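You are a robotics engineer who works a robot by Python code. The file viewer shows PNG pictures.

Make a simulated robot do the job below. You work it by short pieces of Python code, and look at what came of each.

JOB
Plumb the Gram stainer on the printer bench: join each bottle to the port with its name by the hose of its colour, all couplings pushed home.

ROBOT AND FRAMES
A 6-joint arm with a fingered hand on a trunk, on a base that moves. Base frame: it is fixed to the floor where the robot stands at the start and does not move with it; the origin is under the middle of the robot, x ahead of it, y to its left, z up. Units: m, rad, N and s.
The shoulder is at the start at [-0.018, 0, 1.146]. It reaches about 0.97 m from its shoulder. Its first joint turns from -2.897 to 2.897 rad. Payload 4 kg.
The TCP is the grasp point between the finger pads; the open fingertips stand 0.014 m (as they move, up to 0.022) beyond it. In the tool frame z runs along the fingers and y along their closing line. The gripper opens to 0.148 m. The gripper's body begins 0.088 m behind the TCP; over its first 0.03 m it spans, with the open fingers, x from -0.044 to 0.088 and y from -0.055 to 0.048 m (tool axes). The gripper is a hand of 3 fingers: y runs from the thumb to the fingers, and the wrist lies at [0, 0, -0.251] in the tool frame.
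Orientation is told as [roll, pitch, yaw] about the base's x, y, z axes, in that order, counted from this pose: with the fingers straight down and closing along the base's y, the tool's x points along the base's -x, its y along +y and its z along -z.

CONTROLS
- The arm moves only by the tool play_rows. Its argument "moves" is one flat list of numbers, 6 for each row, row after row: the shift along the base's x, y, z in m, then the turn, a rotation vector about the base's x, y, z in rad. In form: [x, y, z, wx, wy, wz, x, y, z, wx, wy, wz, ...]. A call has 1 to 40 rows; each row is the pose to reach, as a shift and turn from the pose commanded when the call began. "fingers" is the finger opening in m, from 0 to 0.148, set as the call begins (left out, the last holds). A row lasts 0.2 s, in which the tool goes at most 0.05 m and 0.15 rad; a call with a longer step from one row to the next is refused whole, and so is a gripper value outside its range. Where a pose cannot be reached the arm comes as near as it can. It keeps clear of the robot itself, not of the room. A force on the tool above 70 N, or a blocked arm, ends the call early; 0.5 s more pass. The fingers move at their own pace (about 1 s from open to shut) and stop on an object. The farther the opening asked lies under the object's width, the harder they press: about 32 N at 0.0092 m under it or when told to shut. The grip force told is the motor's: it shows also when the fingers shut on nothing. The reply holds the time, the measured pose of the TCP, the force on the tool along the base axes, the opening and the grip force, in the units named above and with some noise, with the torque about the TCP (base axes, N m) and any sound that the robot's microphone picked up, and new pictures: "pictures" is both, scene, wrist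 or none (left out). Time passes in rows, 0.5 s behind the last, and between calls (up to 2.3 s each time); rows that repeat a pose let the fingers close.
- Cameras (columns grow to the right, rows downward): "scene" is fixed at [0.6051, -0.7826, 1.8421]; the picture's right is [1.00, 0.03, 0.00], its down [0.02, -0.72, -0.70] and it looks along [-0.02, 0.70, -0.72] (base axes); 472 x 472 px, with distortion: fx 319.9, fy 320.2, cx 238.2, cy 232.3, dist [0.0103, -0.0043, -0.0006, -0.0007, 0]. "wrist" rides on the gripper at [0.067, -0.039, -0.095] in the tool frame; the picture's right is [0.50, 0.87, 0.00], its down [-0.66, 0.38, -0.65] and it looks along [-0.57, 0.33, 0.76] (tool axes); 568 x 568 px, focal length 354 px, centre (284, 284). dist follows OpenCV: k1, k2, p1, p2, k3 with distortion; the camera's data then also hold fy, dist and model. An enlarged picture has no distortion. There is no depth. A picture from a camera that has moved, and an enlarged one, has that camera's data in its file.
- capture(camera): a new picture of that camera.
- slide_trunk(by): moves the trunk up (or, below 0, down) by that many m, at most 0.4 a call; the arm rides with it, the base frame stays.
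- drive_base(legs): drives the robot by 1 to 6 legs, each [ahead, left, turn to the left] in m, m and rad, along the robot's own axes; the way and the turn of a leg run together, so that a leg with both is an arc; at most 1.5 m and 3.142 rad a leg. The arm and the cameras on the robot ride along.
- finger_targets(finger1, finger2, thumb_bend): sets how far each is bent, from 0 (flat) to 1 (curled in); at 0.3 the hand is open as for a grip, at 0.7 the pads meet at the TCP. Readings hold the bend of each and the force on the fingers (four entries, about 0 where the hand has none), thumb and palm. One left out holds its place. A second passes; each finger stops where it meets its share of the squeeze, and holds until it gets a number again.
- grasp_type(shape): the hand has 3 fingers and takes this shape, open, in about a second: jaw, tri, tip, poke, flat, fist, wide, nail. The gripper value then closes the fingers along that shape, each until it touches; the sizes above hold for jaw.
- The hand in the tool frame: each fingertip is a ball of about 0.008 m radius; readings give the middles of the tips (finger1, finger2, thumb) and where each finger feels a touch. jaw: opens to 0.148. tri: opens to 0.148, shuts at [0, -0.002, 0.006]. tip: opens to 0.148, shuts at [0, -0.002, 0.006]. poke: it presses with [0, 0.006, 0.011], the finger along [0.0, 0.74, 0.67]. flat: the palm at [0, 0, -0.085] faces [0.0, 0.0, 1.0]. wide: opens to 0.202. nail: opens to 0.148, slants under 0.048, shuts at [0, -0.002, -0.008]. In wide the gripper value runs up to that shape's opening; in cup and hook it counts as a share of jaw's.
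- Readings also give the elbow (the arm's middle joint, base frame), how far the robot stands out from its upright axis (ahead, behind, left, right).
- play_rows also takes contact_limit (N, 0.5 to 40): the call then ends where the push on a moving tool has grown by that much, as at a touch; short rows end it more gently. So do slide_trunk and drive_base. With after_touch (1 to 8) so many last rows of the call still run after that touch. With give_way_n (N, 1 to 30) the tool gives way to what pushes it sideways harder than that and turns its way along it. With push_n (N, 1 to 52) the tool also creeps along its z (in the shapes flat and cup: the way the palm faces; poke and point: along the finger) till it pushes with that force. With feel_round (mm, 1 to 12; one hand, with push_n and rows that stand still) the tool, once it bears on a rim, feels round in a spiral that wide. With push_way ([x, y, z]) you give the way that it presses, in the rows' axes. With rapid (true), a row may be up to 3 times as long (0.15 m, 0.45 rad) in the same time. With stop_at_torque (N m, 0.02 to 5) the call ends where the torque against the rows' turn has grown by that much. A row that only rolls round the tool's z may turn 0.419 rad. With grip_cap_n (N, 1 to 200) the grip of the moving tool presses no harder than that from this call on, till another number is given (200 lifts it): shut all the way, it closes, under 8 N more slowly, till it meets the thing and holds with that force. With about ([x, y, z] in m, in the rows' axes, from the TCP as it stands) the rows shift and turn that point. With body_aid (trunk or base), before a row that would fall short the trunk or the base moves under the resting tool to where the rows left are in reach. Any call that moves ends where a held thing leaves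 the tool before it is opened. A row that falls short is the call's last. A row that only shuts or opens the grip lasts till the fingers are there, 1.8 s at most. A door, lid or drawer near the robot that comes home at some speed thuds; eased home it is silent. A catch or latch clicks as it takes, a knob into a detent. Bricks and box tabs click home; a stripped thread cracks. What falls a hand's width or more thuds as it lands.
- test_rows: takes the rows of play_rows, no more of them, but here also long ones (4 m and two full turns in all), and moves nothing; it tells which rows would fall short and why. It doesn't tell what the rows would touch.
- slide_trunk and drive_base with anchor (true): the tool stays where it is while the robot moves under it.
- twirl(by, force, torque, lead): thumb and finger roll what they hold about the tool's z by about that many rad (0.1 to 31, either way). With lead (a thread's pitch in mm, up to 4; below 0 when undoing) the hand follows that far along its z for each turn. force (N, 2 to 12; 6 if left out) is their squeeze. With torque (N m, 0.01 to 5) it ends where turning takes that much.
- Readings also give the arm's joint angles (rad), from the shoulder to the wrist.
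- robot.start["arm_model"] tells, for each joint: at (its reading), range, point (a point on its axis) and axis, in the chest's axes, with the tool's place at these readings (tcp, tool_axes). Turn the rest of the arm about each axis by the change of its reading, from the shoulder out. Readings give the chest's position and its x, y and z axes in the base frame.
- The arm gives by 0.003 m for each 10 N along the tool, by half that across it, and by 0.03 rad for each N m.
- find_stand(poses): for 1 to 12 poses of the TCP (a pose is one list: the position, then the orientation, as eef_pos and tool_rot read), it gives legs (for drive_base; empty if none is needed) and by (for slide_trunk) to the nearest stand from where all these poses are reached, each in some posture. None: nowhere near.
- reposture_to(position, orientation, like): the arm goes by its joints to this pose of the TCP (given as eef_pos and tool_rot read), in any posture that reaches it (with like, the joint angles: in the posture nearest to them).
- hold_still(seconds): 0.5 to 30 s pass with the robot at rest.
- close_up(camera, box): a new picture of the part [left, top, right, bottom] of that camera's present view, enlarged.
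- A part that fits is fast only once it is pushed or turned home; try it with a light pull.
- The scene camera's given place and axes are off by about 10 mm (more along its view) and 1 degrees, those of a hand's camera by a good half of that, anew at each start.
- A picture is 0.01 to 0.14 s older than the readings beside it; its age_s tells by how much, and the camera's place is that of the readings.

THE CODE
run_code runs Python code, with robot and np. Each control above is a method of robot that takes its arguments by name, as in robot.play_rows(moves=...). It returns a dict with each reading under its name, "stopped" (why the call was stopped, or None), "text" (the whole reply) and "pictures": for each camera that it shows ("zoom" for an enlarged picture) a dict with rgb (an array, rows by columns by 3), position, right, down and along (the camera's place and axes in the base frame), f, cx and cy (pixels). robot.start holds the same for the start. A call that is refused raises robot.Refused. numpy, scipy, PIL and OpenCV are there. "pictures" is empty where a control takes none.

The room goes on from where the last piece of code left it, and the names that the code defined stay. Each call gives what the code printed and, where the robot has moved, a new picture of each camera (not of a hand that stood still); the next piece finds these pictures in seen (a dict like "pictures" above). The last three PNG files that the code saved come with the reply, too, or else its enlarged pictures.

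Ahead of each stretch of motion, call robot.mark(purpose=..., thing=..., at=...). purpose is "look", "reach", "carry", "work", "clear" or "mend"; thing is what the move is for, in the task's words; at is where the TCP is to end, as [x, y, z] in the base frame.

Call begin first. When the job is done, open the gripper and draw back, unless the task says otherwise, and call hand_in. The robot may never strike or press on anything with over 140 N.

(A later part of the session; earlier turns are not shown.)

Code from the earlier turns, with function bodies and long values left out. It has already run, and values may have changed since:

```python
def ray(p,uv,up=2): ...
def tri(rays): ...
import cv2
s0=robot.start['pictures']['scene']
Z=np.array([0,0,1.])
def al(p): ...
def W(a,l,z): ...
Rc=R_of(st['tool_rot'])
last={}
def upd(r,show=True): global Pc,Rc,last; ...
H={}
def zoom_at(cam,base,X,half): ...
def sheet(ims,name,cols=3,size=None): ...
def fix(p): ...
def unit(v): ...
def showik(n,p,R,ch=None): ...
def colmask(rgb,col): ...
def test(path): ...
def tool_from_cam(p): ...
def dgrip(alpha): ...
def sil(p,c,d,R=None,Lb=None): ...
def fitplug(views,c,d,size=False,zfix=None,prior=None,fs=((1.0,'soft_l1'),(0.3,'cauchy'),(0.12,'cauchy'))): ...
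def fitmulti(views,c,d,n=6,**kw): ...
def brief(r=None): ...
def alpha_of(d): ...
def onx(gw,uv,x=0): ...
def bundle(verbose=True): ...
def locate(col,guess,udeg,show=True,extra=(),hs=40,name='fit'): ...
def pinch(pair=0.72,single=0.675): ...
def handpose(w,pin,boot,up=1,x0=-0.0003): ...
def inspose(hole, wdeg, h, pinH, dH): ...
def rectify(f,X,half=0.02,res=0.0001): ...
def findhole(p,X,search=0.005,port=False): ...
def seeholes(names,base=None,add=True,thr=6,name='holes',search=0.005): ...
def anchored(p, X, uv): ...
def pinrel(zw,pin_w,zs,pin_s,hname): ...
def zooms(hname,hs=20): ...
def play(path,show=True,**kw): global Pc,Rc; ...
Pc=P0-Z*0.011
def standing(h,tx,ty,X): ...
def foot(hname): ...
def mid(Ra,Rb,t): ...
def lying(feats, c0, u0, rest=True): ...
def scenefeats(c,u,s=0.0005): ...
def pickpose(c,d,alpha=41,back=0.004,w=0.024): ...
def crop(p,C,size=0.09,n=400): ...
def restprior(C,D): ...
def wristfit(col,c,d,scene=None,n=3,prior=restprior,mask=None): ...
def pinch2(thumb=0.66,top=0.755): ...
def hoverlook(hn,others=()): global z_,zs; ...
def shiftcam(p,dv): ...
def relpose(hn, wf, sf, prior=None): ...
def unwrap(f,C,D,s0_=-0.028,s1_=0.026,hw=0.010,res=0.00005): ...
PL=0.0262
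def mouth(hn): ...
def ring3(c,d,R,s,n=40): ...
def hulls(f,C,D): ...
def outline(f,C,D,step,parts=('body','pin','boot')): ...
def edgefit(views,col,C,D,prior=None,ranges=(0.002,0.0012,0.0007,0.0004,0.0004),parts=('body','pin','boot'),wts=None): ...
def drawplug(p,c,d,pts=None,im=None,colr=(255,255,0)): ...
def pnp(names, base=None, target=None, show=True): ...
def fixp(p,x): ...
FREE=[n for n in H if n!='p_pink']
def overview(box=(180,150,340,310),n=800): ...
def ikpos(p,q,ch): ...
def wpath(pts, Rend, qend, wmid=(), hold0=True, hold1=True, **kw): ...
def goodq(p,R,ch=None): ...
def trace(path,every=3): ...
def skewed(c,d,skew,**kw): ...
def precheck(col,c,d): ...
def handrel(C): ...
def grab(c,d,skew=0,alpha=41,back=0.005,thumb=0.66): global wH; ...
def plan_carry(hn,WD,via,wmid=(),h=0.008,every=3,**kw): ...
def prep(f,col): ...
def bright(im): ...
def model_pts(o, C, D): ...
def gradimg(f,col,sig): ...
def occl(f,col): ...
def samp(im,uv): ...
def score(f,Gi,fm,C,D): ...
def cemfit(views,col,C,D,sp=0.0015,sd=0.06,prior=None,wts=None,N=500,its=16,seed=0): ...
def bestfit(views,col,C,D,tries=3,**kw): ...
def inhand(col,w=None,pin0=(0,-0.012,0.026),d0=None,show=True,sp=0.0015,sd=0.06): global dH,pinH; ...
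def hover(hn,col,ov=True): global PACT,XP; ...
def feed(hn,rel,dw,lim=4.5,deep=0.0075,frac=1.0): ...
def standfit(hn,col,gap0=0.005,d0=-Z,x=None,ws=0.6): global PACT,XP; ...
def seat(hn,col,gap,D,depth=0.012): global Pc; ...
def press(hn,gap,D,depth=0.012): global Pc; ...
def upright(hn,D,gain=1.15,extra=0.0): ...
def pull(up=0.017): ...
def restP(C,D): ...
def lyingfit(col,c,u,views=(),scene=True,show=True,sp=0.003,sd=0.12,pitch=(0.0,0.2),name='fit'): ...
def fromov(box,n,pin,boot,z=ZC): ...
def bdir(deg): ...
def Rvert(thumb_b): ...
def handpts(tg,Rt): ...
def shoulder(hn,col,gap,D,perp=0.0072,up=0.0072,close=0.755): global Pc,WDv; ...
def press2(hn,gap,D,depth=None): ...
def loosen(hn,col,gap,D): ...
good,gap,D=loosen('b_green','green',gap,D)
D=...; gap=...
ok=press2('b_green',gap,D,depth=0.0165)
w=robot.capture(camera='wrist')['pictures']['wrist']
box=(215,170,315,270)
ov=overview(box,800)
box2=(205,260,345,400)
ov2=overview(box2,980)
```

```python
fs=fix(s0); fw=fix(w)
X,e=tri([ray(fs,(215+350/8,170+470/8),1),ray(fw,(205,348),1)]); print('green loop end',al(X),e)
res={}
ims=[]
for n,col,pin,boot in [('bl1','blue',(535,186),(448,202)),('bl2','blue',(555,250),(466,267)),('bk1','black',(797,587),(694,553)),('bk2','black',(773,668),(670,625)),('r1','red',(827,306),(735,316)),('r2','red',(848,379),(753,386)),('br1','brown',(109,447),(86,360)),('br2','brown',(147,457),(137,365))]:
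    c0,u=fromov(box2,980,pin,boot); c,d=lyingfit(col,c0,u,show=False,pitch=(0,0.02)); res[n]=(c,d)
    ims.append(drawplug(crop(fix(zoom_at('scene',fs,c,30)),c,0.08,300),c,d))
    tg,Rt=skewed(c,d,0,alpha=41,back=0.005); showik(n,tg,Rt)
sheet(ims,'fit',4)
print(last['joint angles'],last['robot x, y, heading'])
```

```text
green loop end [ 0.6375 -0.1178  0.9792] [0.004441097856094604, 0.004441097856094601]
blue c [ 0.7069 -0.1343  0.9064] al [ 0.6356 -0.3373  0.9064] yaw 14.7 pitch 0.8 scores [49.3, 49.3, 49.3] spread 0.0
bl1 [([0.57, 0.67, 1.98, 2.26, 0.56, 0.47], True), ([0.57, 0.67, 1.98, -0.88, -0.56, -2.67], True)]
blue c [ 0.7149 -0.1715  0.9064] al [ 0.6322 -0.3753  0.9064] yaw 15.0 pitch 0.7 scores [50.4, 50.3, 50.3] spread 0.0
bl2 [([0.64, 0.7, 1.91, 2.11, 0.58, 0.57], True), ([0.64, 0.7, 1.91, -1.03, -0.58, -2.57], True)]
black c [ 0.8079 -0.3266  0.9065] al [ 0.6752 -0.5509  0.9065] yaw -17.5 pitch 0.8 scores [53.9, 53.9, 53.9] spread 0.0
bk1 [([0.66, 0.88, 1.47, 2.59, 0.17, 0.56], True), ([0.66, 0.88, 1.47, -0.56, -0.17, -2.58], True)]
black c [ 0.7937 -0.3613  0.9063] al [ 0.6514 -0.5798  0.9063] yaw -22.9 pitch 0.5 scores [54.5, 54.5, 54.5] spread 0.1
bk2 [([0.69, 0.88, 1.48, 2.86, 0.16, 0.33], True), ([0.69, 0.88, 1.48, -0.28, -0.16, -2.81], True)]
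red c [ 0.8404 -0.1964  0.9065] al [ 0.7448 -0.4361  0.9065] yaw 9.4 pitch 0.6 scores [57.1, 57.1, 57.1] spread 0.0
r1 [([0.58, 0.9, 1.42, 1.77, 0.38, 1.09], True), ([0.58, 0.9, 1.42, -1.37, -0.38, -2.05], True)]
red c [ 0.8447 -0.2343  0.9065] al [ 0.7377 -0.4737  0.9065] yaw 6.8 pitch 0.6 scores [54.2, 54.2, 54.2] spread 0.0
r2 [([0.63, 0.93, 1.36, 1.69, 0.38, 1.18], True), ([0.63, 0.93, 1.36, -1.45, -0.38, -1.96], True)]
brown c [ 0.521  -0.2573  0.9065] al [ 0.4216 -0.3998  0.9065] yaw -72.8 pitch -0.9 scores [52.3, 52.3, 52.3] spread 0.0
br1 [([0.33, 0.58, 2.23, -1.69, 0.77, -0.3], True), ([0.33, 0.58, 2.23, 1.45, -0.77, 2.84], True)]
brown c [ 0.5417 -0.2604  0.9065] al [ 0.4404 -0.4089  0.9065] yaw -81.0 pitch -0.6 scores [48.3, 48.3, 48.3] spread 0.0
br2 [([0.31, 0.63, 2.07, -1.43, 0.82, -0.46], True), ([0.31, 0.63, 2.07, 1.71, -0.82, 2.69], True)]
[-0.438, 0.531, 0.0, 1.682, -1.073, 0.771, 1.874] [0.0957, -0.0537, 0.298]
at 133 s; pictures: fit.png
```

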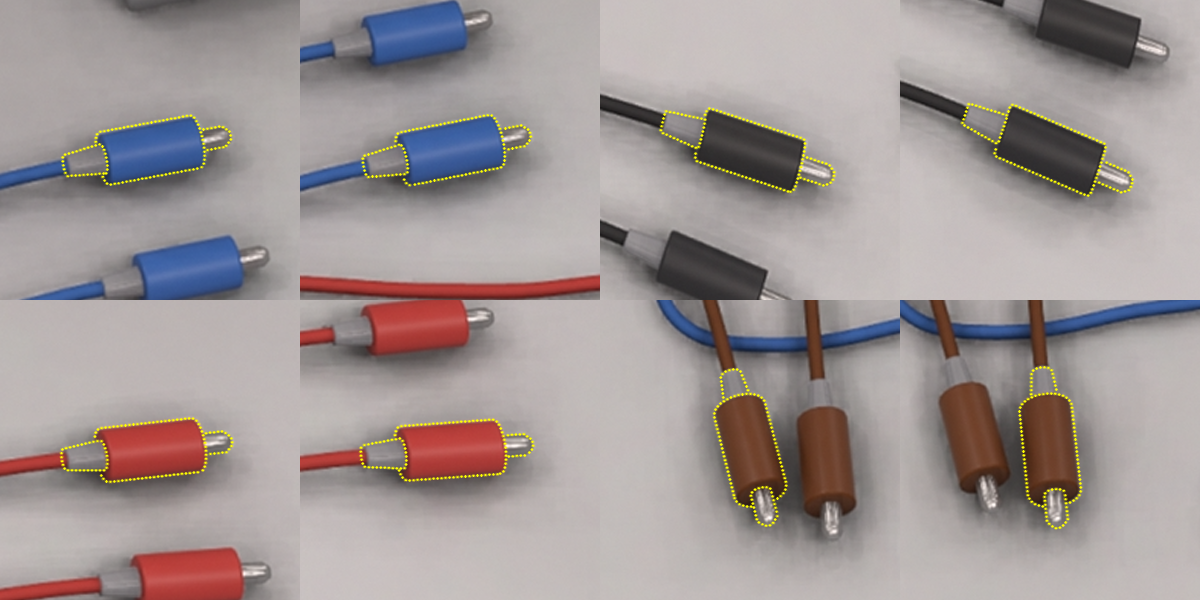

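```python
robot.mark(purpose='work',thing='green hose plug: light pull',at=[float(x) for x in Pc+Z*0.015])
pull(0.015)
zc,za=mouth('b_green'); sheet([bright(zc['rgb']),bright(za['rgb'])],'home',2,380)
c,d=res['bl1']
tg,Rt=skewed(c,d,0,alpha=41,back=0.005); hv=tg+Z*0.018
qe=goodq(hv,Rt)
path=wpath([Pc+Z*0.03+WDv*0.022,Pc+Z*0.09+WDv*0.04,W(0.56,-0.15,1.12),W(0.59,-0.33,1.05),hv+Z*0.04,hv],Rt,qe,wmid=[(0.0,0.75,1.2),(1.2,0.6,0.8)])
trace(path,2); test(path)
```

```text
pull: F [0.5, -0.9, -0.5] ff [2.8, 3.4] None
0 [0.667 0.046 1.056] wr [0.54 0.14 1.25] [-0.45  0.47  1.69 -1.    0.78  1.8 ] 
2 [0.65  0.058 1.105] wr [0.54 0.11 1.32] [-0.41  0.34  1.66 -0.64  0.77  1.58] 
4 [0.634 0.031 1.122] wr [0.54 0.05 1.35] [-0.28  0.26  1.68 -0.27  0.76  1.37] 
6 [ 0.612 -0.02   1.126] wr [ 0.53 -0.04  1.36] [-0.1   0.19  1.77  0.03  0.73  1.22] 
8 [ 0.59  -0.077  1.123] wr [ 0.5  -0.11  1.36] [0.08 0.13 1.87 0.28 0.71 1.12] 
10 [ 0.577 -0.129  1.116] wr [ 0.48 -0.18  1.34] [0.24 0.11 1.94 0.52 0.68 1.03] 
12 [ 0.571 -0.177  1.105] wr [ 0.45 -0.23  1.32] [0.39 0.13 2.   0.75 0.66 0.95] 
14 [ 0.573 -0.225  1.09 ] wr [ 0.43 -0.28  1.29] [0.51 0.18 2.03 0.99 0.63 0.87] 
16 [ 0.582 -0.274  1.07 ] wr [ 0.42 -0.32  1.26] [0.6  0.26 2.03 1.25 0.6  0.79] 
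18 [ 0.593 -0.314  1.045] wr [ 0.41 -0.34  1.22] [0.64 0.35 2.03 1.55 0.58 0.71] 
20 [ 0.611 -0.334  1.013] wr [ 0.42 -0.34  1.18] [0.63 0.45 2.03 1.89 0.56 0.61] 
22 [ 0.629 -0.337  0.952] wr [ 0.44 -0.33  1.12] [0.58 0.6  2.   2.2  0.55 0.53] 
23 [ 0.63  -0.337  0.938] wr [ 0.44 -0.33  1.11] [0.57 0.62 1.99 2.21 0.55 0.53] 
24 rows: every row is in reach
at 135 s; pictures: scene, wrist, home.png
```

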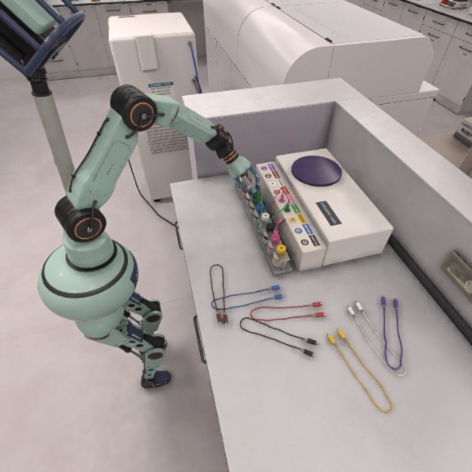

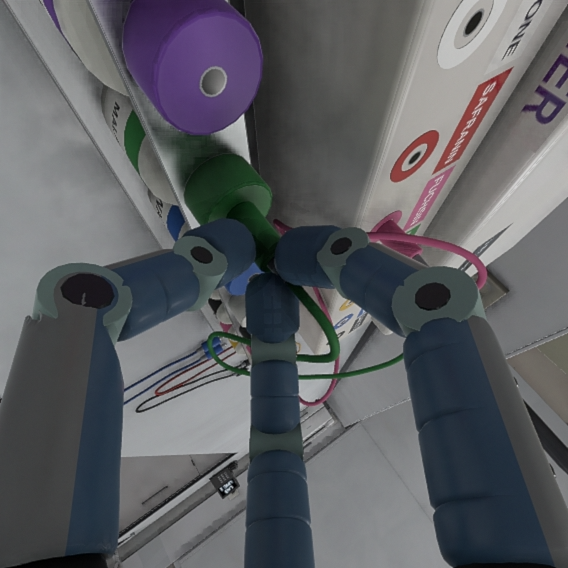

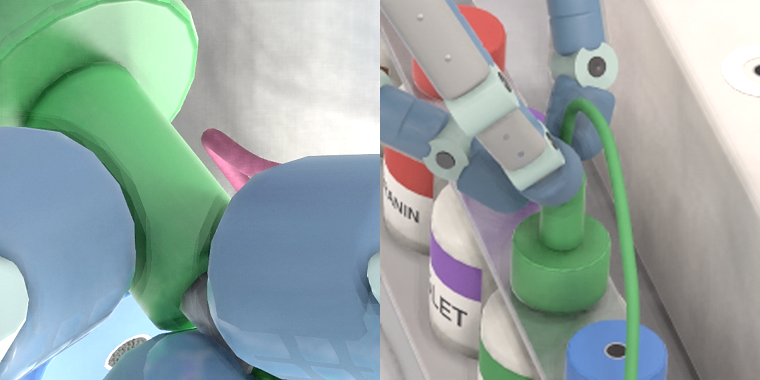

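```python
robot.mark(purpose='reach',thing='blue hose plug',at=[float(x) for x in tg])
r=play(path,fingers=0.024)
c2,d2=precheck('blue',c,d)
```

```text
t 140.3 stop None pos [ 0.7003 -0.1352  0.9363] al [ 0.629  -0.3362  0.9363] rpy [-0.835, 0.004, 1.825] F [-0.6, -0.3, 0.7] w 0.0241 gf 0.1
blue c [ 0.7066 -0.1356  0.906 ] al [ 0.6349 -0.3385  0.906 ] yaw 15.0 pitch 0.0 scores [69.1, 69.0, 68.9] spread 0.4
at 140 s; pictures: scene, wrist, fit.png
```

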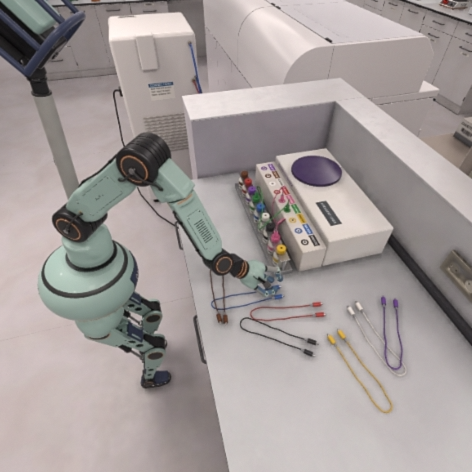

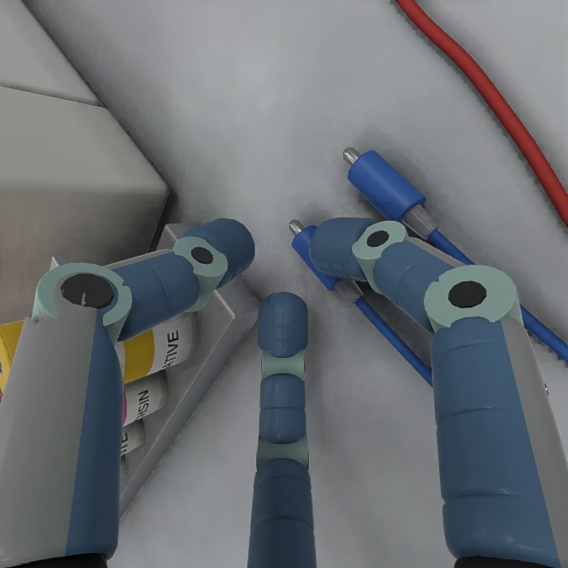

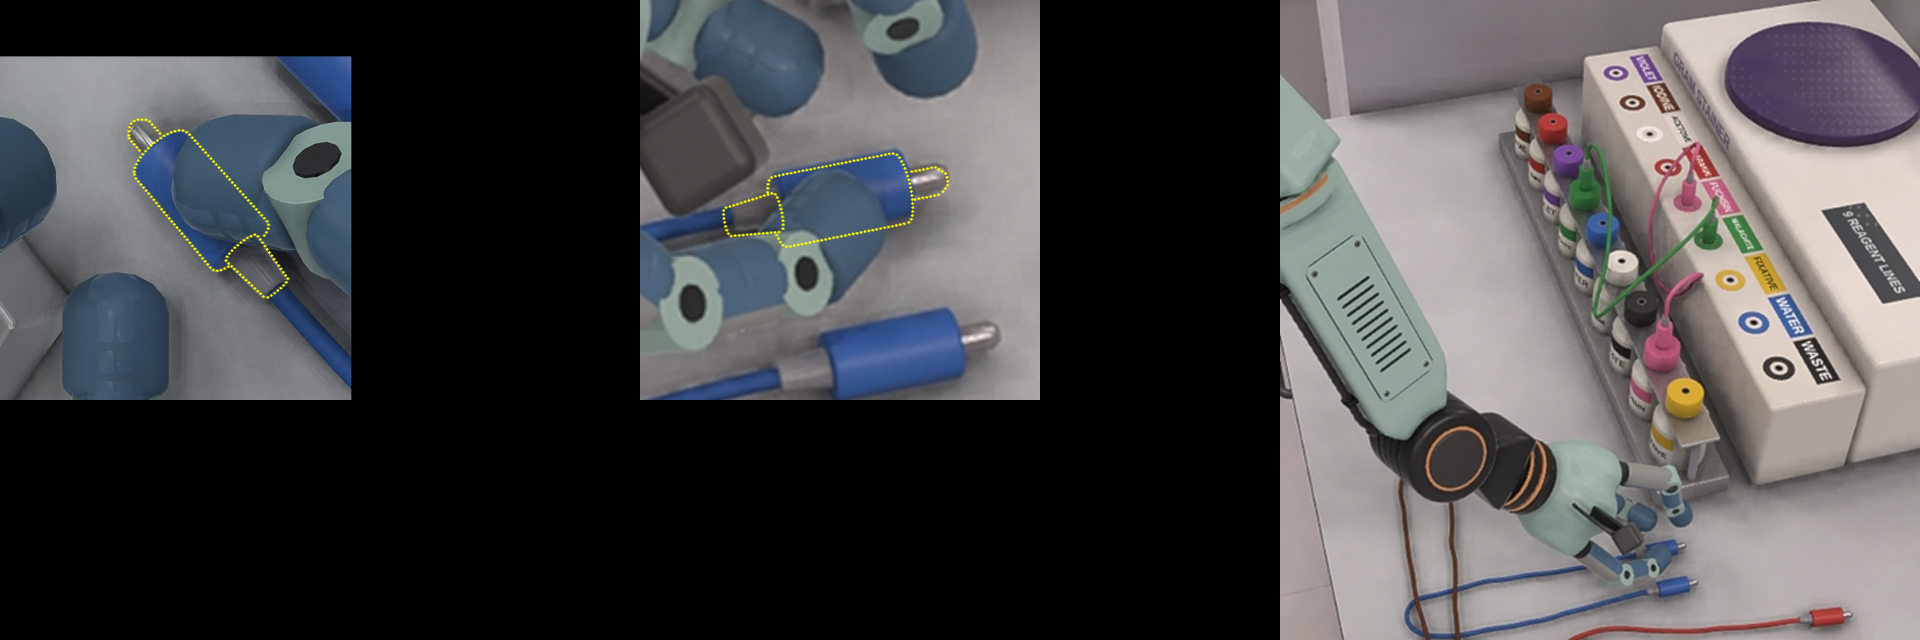

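```python
c,d=c2,d2
ok=grab(c,d,0,41,back=0.0055,thumb=0.67); print(ok)
if ok:
    im=inhand('blue',w=wH,show=False)
    tg,Rt,path=plan_carry('p_blue',-25,[W(0.62,-0.335,1.06),W(0.66,-0.30,1.14),W(0.74,-0.215,1.13)],wmid=[(1.2,0.65,0.7),(0.0,0.75,1.2)],every=2)
    test(path); sheet([im],'hand',1)
```

```text
cmd-cam [ 1.3 -1.   1.9] cmd-eef [ 0.9 -0.6  1.9]
down by [  1.4  -2.2 -18. ]
t 142.4 stop None pos [ 0.7015 -0.1367  0.92  ] al [ 0.6297 -0.338   0.92  ] rpy [-0.845, -0.002, 1.824] F [-0.4, 0.3, 1.3] w 0.0245 gf 0.0
 ff [0.9, 0.9, 0.0, 0.0, 0.1, 0.1]
step 1 [1.5, 1.7] [0.013, -0.0131]
t 144.4 stop None pos [ 0.7013 -0.1377  0.9191] al [ 0.6292 -0.3389  0.9191] rpy [-0.851, 0.001, 1.832] F [0.3, -0.1, 0.0] w 0.0058 gf 6.7
 bend [0.68, 0.68, 0.67] ff [6.4, 6.2, 0.0, 0.0, 0.1, 0.0] tq [0.01, -0.01, 0.0] 
 tips(grip) [[0.0123, 0.0044, 0.0057], [-0.0121, 0.0043, 0.0057], [0.0008, -0.0132, 0.0059]]
 touch(grip) [[0.0073, 0.0044, 0.0068], [-0.007, 0.0033, 0.0068], None]
  ['mean force: [-0.03, -0.13, 0.21]']
True
in hand: pin [-0.0004 -0.0128  0.0264] d [-0.009  -0.689   0.7247] alpha 43.6 scores [44.1, 44.1, 44.1] spread 0.1
goal [ 0.08  0.51  1.65 -1.    0.27  1.26]
0 [ 0.63  -0.34   0.925] wr [ 0.44 -0.33  1.09] [0.58 0.66 1.98 2.24 0.58 0.48] 
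2 [ 0.629 -0.339  0.979] wr [ 0.43 -0.33  1.13] [0.6  0.55 2.01 2.16 0.59 0.49] 
4 [ 0.624 -0.336  1.031] wr [ 0.43 -0.35  1.19] [0.64 0.45 1.98 1.82 0.61 0.56] 
6 [ 0.626 -0.331  1.061] wr [ 0.44 -0.36  1.23] [0.65 0.41 1.91 1.51 0.63 0.64] 
8 [ 0.635 -0.322  1.088] wr [ 0.46 -0.36  1.27] [0.62 0.38 1.81 1.2  0.65 0.73] 
10 [ 0.648 -0.31   1.113] wr [ 0.49 -0.34  1.31] [0.57 0.36 1.7  0.89 0.68 0.83] 
12 [ 0.666 -0.292  1.129] wr [ 0.53 -0.31  1.34] [0.48 0.36 1.58 0.58 0.7  0.96] 
14 [ 0.688 -0.27   1.135] wr [ 0.57 -0.26  1.36] [0.36 0.38 1.49 0.28 0.71 1.07] 
16 [ 0.712 -0.245  1.133] wr [ 0.6  -0.21  1.35] [ 0.25  0.41  1.45 -0.01  0.67  1.15] 
18 [ 0.73  -0.225  1.128] wr [ 0.61 -0.16  1.34] [ 0.16  0.42  1.47 -0.27  0.6   1.2 ] 
20 [ 0.743 -0.211  1.121] wr [ 0.61 -0.13  1.32] [ 0.1   0.43  1.53 -0.52  0.5   1.23] 
22 [ 0.75  -0.202  1.109] wr [ 0.6  -0.12  1.29] [ 0.08  0.43  1.6  -0.77  0.38  1.24] 
24 [ 0.755 -0.194  1.068] wr [ 0.6  -0.12  1.25] [ 0.08  0.49  1.65 -0.99  0.27  1.26] 
25 [ 0.756 -0.194  1.054] wr [ 0.6  -0.12  1.24] [ 0.08  0.51  1.65 -1.    0.27  1.26] 
26 rows: every row is in reach
at 145 s; pictures: scene, wrist, fit.png, hand.png
```

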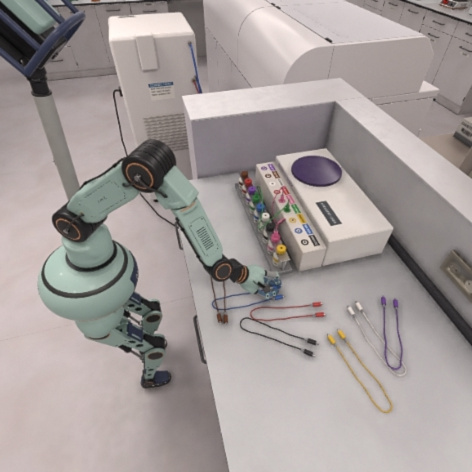

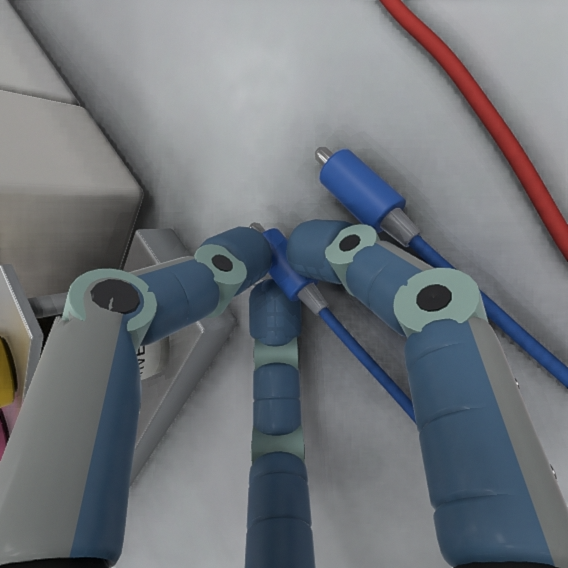

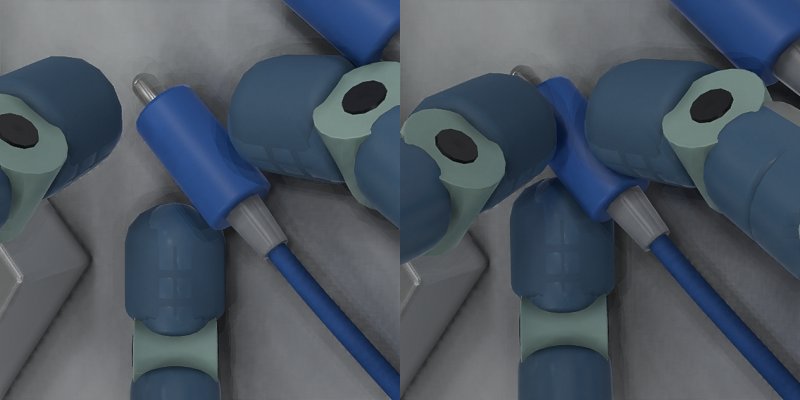

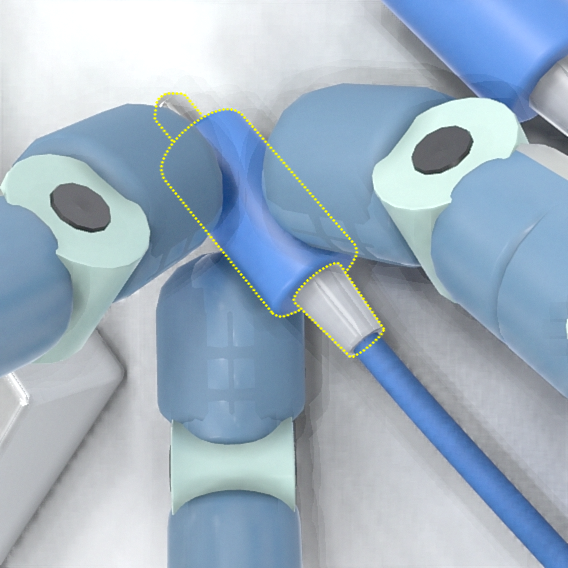

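```python
tg,Rt,path=plan_carry('p_blue',-38,[W(0.63,-0.34,1.06),W(0.68,-0.31,1.14),W(0.745,-0.22,1.13)],wmid=[(1.2,0.65,0.7),(0.0,0.7,1.2)],every=4)
test(path)
robot.mark(purpose='carry',thing='blue hose plug to the WATER port',at=[float(x) for x in tg])
r=play(path); brief()
rel,dw=hover('p_blue','blue')
```

```text
goal [ 0.01  0.55  1.56 -1.04  0.49  1.49]
0 [ 0.63  -0.34   0.925] wr [ 0.44 -0.33  1.09] [0.58 0.66 1.98 2.24 0.58 0.48] 
4 [ 0.63 -0.34  1.03] wr [ 0.43 -0.35  1.18] [0.64 0.47 1.96 1.83 0.61 0.56] 
8 [ 0.647 -0.33   1.086] wr [ 0.47 -0.37  1.26] [0.62 0.41 1.77 1.22 0.65 0.72] 
12 [ 0.681 -0.303  1.128] wr [ 0.54 -0.32  1.34] [0.48 0.39 1.55 0.61 0.67 0.95] 
16 [ 0.723 -0.251  1.133] wr [ 0.6  -0.21  1.35] [ 0.25  0.43  1.42 -0.02  0.66  1.19] 
20 [ 0.749 -0.21   1.118] wr [ 0.62 -0.12  1.31] [ 0.07  0.47  1.48 -0.63  0.58  1.38] 
24 [ 0.757 -0.192  1.054] wr [ 0.62 -0.09  1.24] [ 0.01  0.55  1.56 -1.04  0.49  1.49] 
25 rows: every row is in reach
t 150.0 stop None pos [0.7768 0.0388 1.054 ] al [ 0.7535 -0.1926  1.054 ] rpy [0.764, 0.014, -1.931] F [0.2, 0.4, -0.3] w 0.0059 gf 5.6
 bend [0.68, 0.68, 0.67] ff [6.1, 6.1, 0.1, 0.0, 0.1, 0.1] tq [-0.03, 0.0, 0.04] 
 tips(grip) [[0.0123, 0.0044, 0.0057], [-0.0121, 0.0043, 0.0057], [0.0008, -0.0132, 0.0059]]
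 touch(grip) [[0.0064, 0.004, 0.0067], [-0.0072, 0.004, 0.0076], None]
in hand: pin [-0.0003 -0.0129  0.0269] d [ 0.0139 -0.7047  0.7093] alpha 44.8 scores [44.1, 44.1, 44.1] spread 0.0
pnp [('p_blue', 22, [-0.2, 1.3])] shift [-0.2 -0.6  0.5] res 0.8
pin-hole mm [-1.  -0.7  8.7] lean [ 0.3 -1.9] actual-cmd [-1.5 -0.8 -1.5]
at 152 s; pictures: scene, wrist, fit.png
```

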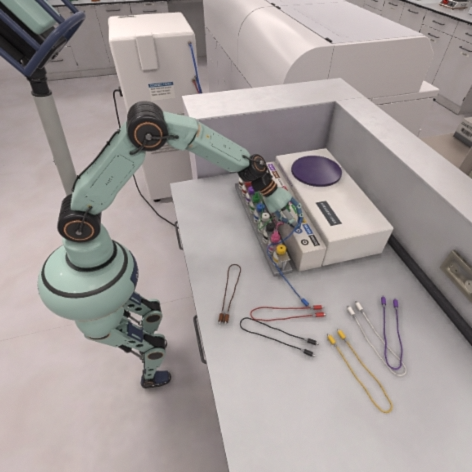

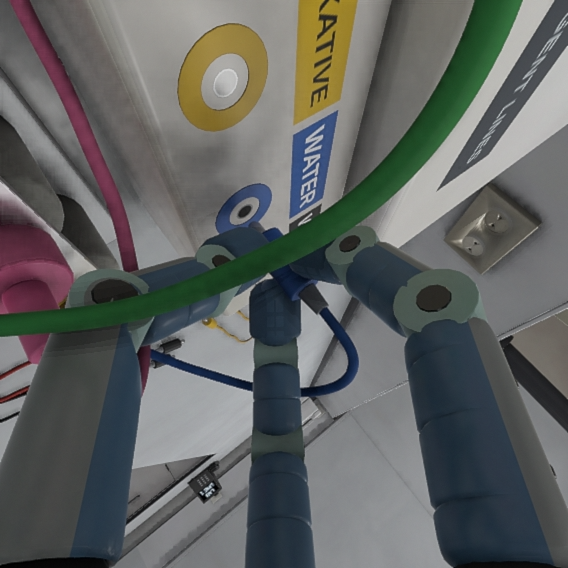

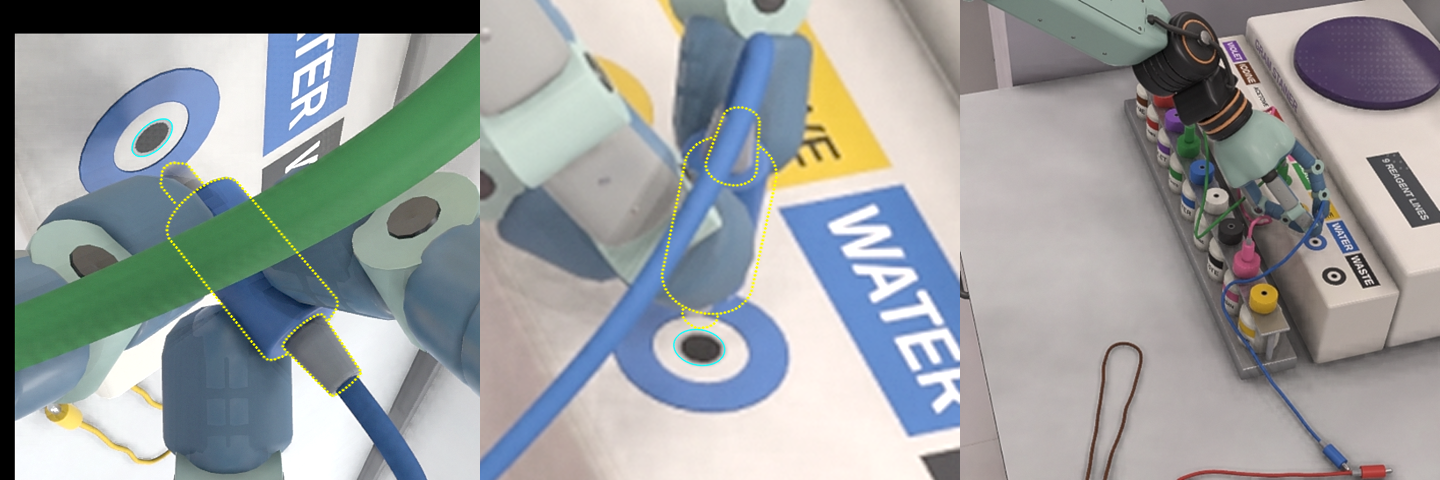

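```python
robot.mark(purpose='work',thing='blue hose plug into the WATER port',at=[float(x) for x in Pc-rel-Z*0.002])
base=feed('p_blue',rel,dw,frac=0.7,lim=4.5)
gap,D=standfit('p_blue','blue')
```

```text
fed: ball centre 3.1 mm below the mouth F [-0.4, -0.3, 1.9] ff [6.4, 6.9, 0.0, 0.0, 0.1, 0.0] stop True None
pnp [('p_yellow', 17, [-0.3, -0.6])] shift [ 0.4  0.5 -0.1] res 0.6
gap 6.1 mm lean deg (x,y) [0.3 3.7] axis off [ 0.3 -0.3  0. ] scores [63.1, 63.0] actual-cmd [-0.6 -0.2  0. ]
at 155 s; pictures: scene, wrist, fit.png
```

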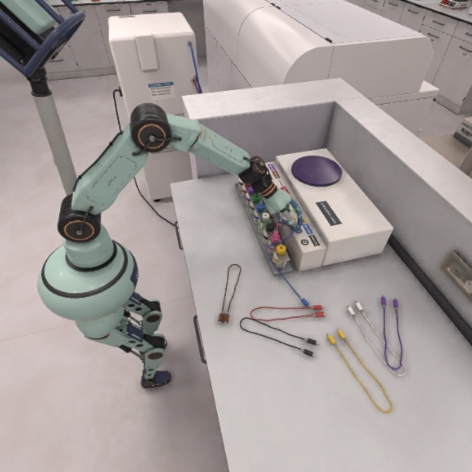

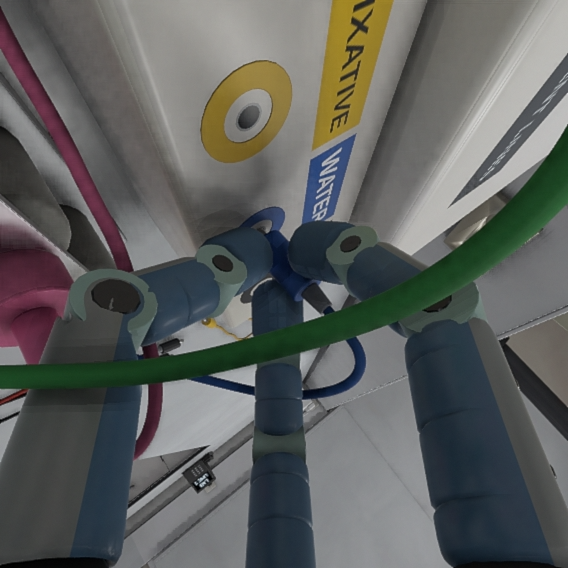

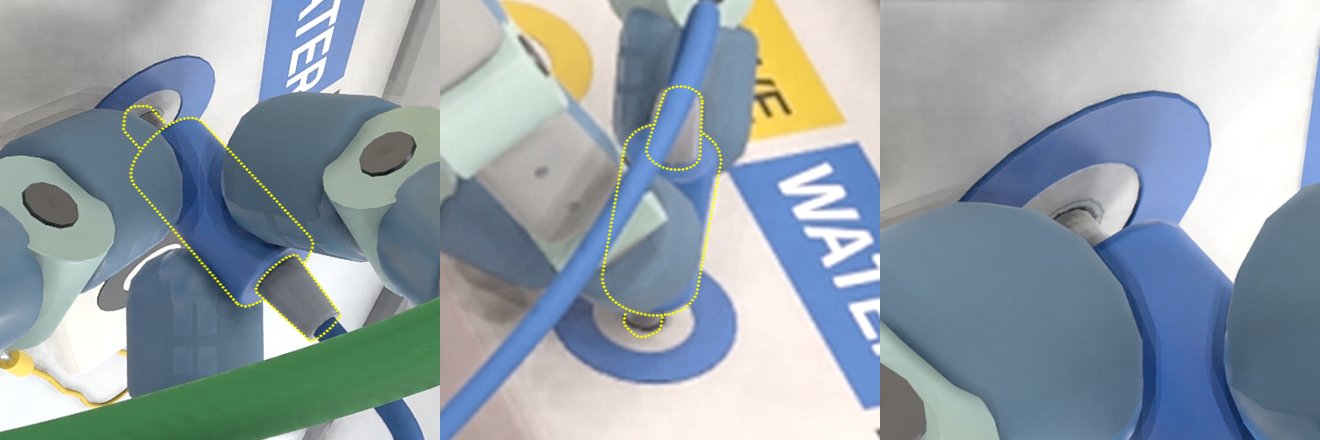

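```python
good,gap,D=loosen('p_blue','blue',gap,D)
if good: gap,D=shoulder('p_blue','blue',gap,D)
```

```text
loose: F [-0.3, 0.9, 0.0] ff [0.0, 0.1]
pnp [('p_yellow', 17, [-2.4, -0.4]), ('p_black', 23, [-2.9, 2.2])] shift [1.1 1.3 1.2] res 1.6
gap 5.5 mm lean deg (x,y) [1.4 4.3] axis off [ 0.5 -0.6  0. ] scores [66.0, 66.0] actual-cmd [ 1.1 -1.  -1.9]
on the shoulder: F [-0.9, 0.3, 2.5] ff [6.0, 6.9] [[0.0095, 0.0033, 0.0042], [-0.0088, 0.0031, 0.0031]]
pnp [] shift [0. 0. 0.] res 0.0
gap 2.7 mm lean deg (x,y) [-0.6  1.1] axis off [-0.3 -0.3  0. ] scores [38.7, 38.7] actual-cmd [-1.  -0.4 -2. ]
at 158 s; pictures: scene, wrist, fit.png
```

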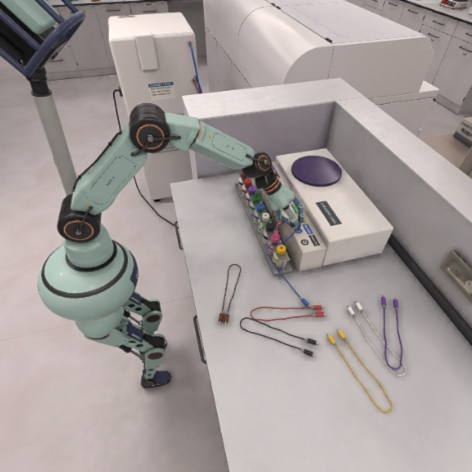

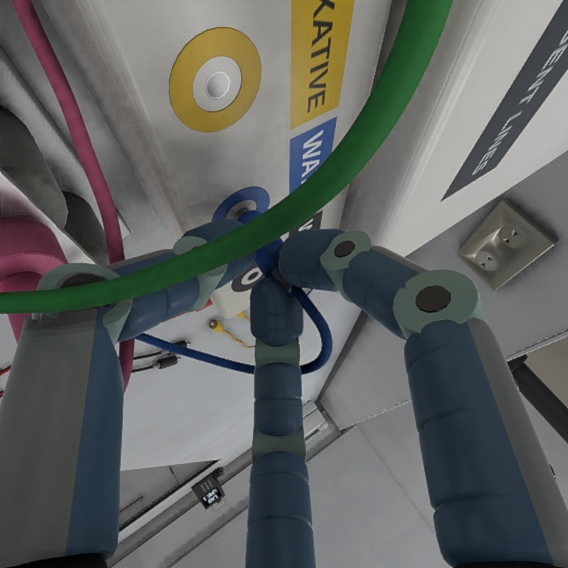

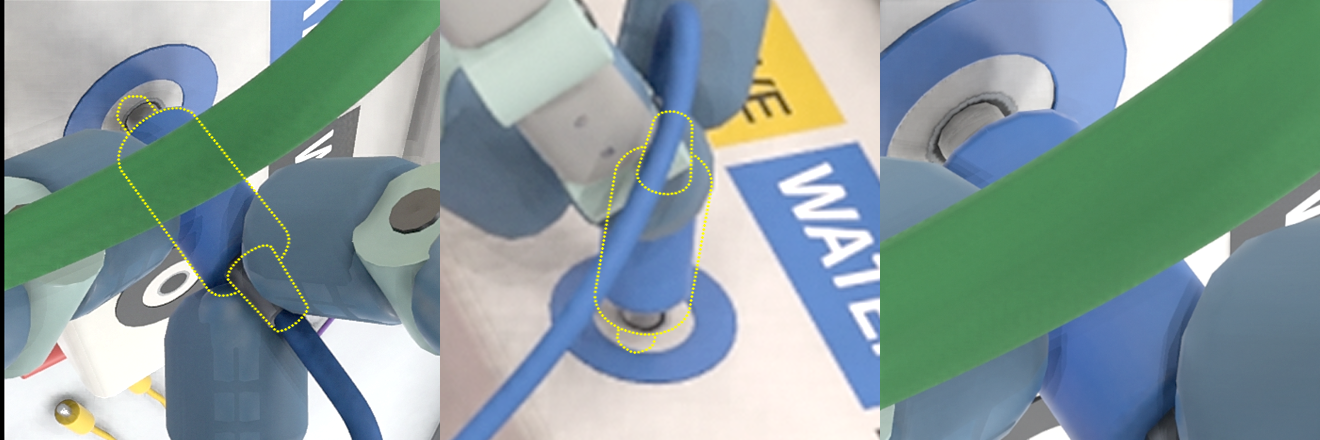

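```python
def standfit(hn,col,gap0=0.0057,d0=-Z,x=None,ws=0.6,sg_=None):
    global XP,PACT
    X=H[hn]; x=pnp([n for n in FREE if n!=hn]) if x is None else x
    if not np.any(x): x=XP*0.7
    XP=x
    wz=robot.close_up(camera='wrist',box=[190,170,390,370])['pictures']['zoom']; sz=zoom_at('scene',fix(s0),X+Z*0.02,24)
    PACT=tool_from_cam(wz)[0]+x[:3]; fw,fs_=fixp(wz,x),fix(sz)
    def pr(C,D):
        e=0.5*(np.linalg.norm(np.cross(X-C,D),axis=1)/0.0008)**2
        if sg_: e=e+0.5*((np.einsum('ij,ij->i',X-C,D)-PL/2-gap0)/sg_)**2
        return e
    C,D,sc,spread=bestfit([fw,fs_],col,X-d0*(gap0+PL/2),d0,wts=[1,ws],sp=0.0015,sd=0.05,prior=pr,tries=2)
    gap=(X-C)@D-PL/2
    print('gap %.1f mm'%(gap*1000),'lean deg (x,y)',np.round(np.degrees(-D[:2]),1),'axis off',np.round((C+D*((X-C)@D)-X)*1000,1),'scores',sc,'actual-cmd',np.round((PACT-Pc)*1000,1))
    ims=[]
    for f in (fw,fs_):
        q=crop(f,X+Z*0.02,0.065,440); q['rgb']=bright(q['rgb']); ims.append(drawplug(q,C,D))
    zc=robot.close_up(camera='wrist',box=[225,190,305,270])['pictures']['zoom']
    sheet(ims+[cv2.resize(bright(zc['rgb']),(440,440))],'fit',3); return gap,D
XP=np.r_[0.0011,0.0013,0.0012,0,0,0]
gap,D=standfit('p_blue','blue',0.0057,-Z,sg_=0.0003)
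```

```text
pnp [] shift [0. 0. 0.] res 0.0
gap 5.5 mm lean deg (x,y) [ 2.  -7.1] axis off [ 1.2  0.2 -0. ] scores [35.8, 35.8] actual-cmd [-0.2  0.5 -1.1]
at 158 s; pictures: fit.png
```

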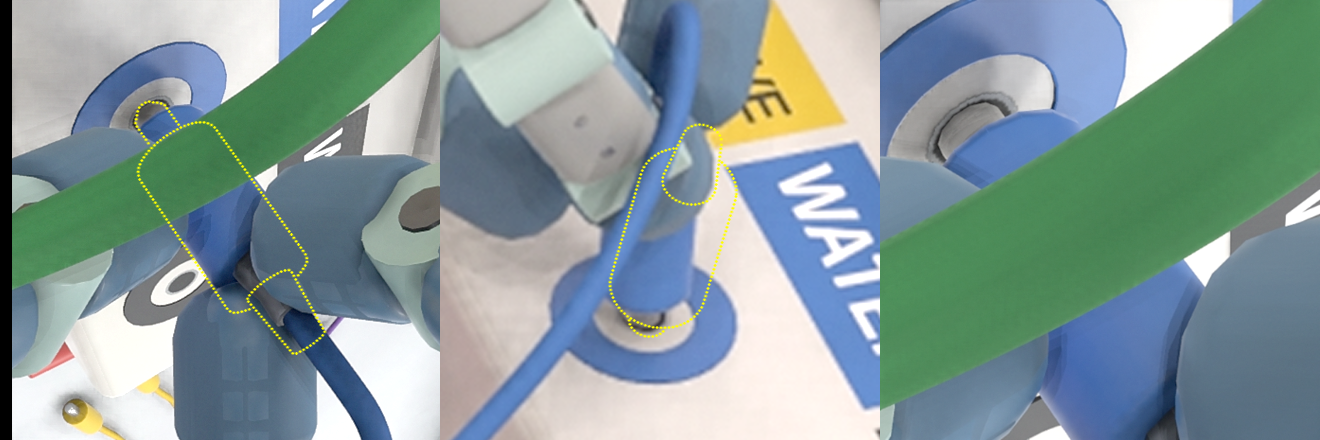

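```python
occl0=occl
OTHER=['green','pink']
def occl(f,col):
    m=occl0(f,col).astype(bool)
    for o in OTHER:
        if o!=col and not({o,col}<={'pink','red','brown'}) and not({o,col}=={'blue','violet'}):
            k=cv2.morphologyEx(colmask(f['rgb'],o).astype(np.uint8),cv2.MORPH_OPEN,np.ones((5,5),np.uint8))
            m|=cv2.dilate(k,np.ones((11,11),np.uint8))>0
    return m
XP=np.zeros(6)
for l0 in ((0,0),(-5,5)):
    gap,D=standfit('p_blue','blue',0.0056,unit([-np.radians(l0[0]),-np.radians(l0[1]),-1]),x=np.r_[0.0003,0.0003,0.0003,0,0,0],sg_=0.0004,ws=1.0)
```

```text
gap 5.6 mm lean deg (x,y) [-6.   6.8] axis off [ 0.7  0.8 -0. ] scores [46.2, 45.7] actual-cmd [-0.7 -0.1 -1.7]
gap 5.5 mm lean deg (x,y) [-6.1  6.8] axis off [ 0.7  0.9 -0. ] scores [46.6, 46.6] actual-cmd [-0.7 -0.1 -1.7]
at 158 s; pictures: fit.png
```

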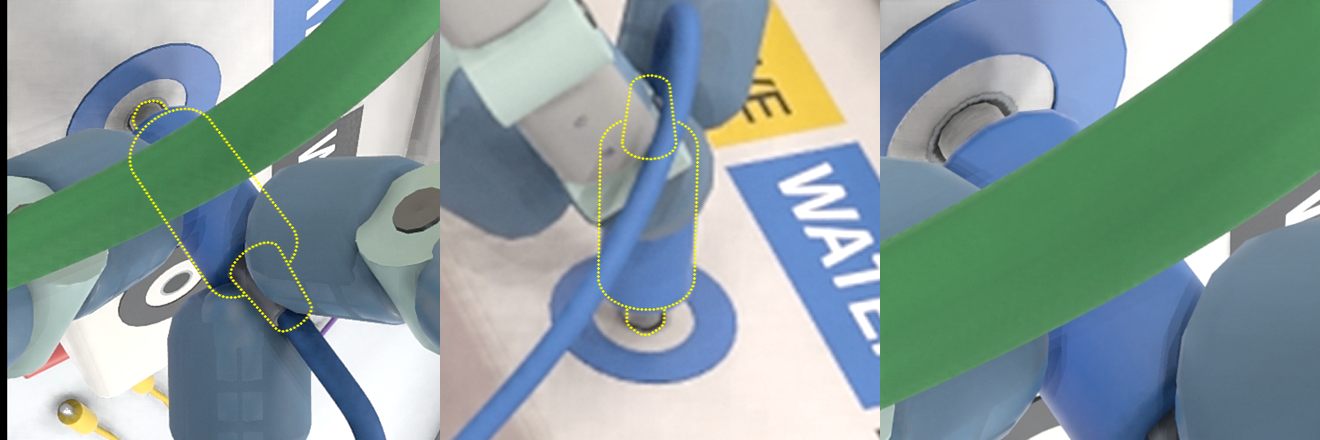

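```python
def press2(hn,gap,D,depth=None):
    X=H[hn]; top=X-D*(gap+PL); depth=depth or gap+0.0108
    P0=Pc.copy(); back=np.r_[(X-top)[:2],0]; pth=[]
    for t in (0.04,0.16,0.34,0.52,0.69,0.85,1.0):
        dz=t*depth; F=np.interp(dz,[0.001,0.0068,0.0068+gap,depth],[0,9.5,9.5,17])
        pth.append((P0-Z*dz+back*min(1,0.42+t/0.4)+WDv*0.00007*F,Rc))
    r=play(pth+[pth[-1]],show=False); print('pressed: F',r['force'],'ff',r['finger forces'][:2],'heard',r.get('heard'),r['stopped'])
    ok='snap' in r['text']
    zc,za=mouth(hn); sheet([bright(zc['rgb']),bright(za['rgb'])],'home',2,380)
    if ok and hn in FREE: FREE.remove(hn)
    return ok
robot.mark(purpose='work',thing='blue hose plug: press home in the WATER port',at=[float(x) for x in Pc-Z*0.016])
ok=press2('p_blue',gap,D,depth=0.0155); print(ok); brief()
```

```text
OFF [-0.001   0.0011  0.0078]
pressed: F [-1.4, 0.5, 13.5] ff [10.2, 11.4] heard snap None
True
 bend [0.7, 0.7, 0.63] ff [10.2, 11.4, 0.0, 0.0, 0.0, 0.0] tq [-0.05, -0.06, 0.03] 
 tips(grip) [[0.0088, 0.0046, 0.0038], [-0.0099, 0.0047, 0.0038], [-0.0001, -0.0203, 0.0063]]
 touch(grip) [[0.0041, 0.0049, 0.0054], [-0.004, 0.0037, 0.006], None]
  ['heard: snap']
at 160 s; pictures: scene, wrist, home.png
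```

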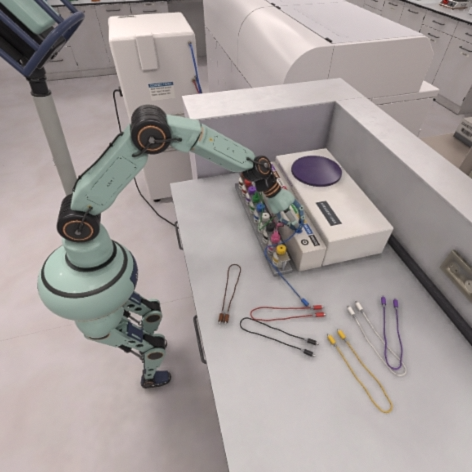

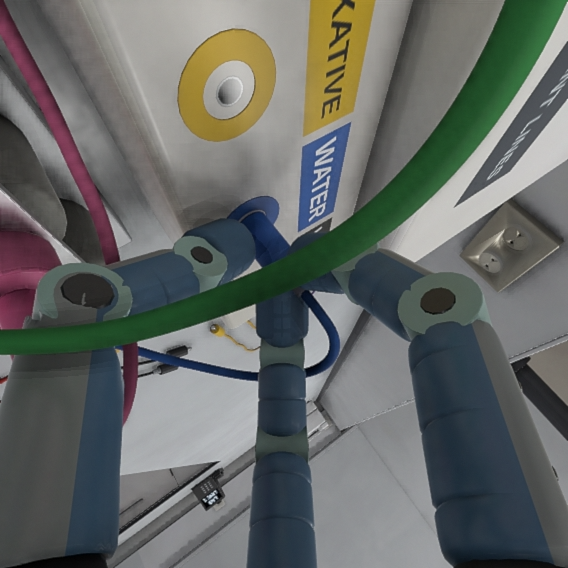

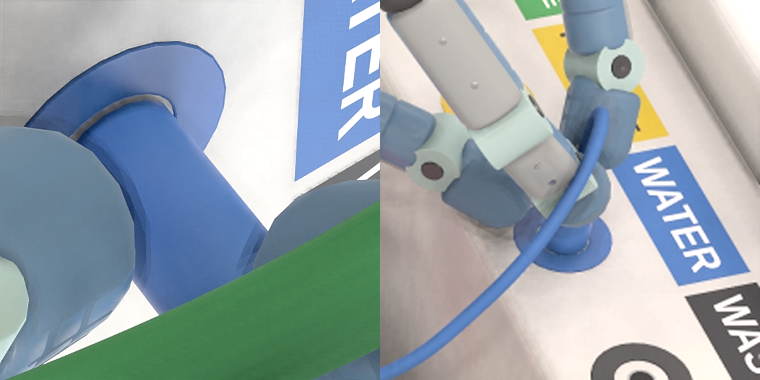

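```python
gap,D=standfit('p_blue','blue',0.0003,-Z,ws=0.6)
box2=(205,260,345,400); ov2=overview(box2,980); sheet([ov2],'b',1)
```

```text
pnp [] shift [0. 0. 0.] res 0.0
gap -0.3 mm lean deg (x,y) [ 3.3 -2.6] axis off [0.  0.3 0. ] scores [34.3, 34.3] actual-cmd [-1.3 -0.3  6.6]
at 160 s; pictures: fit.png, b.png
```

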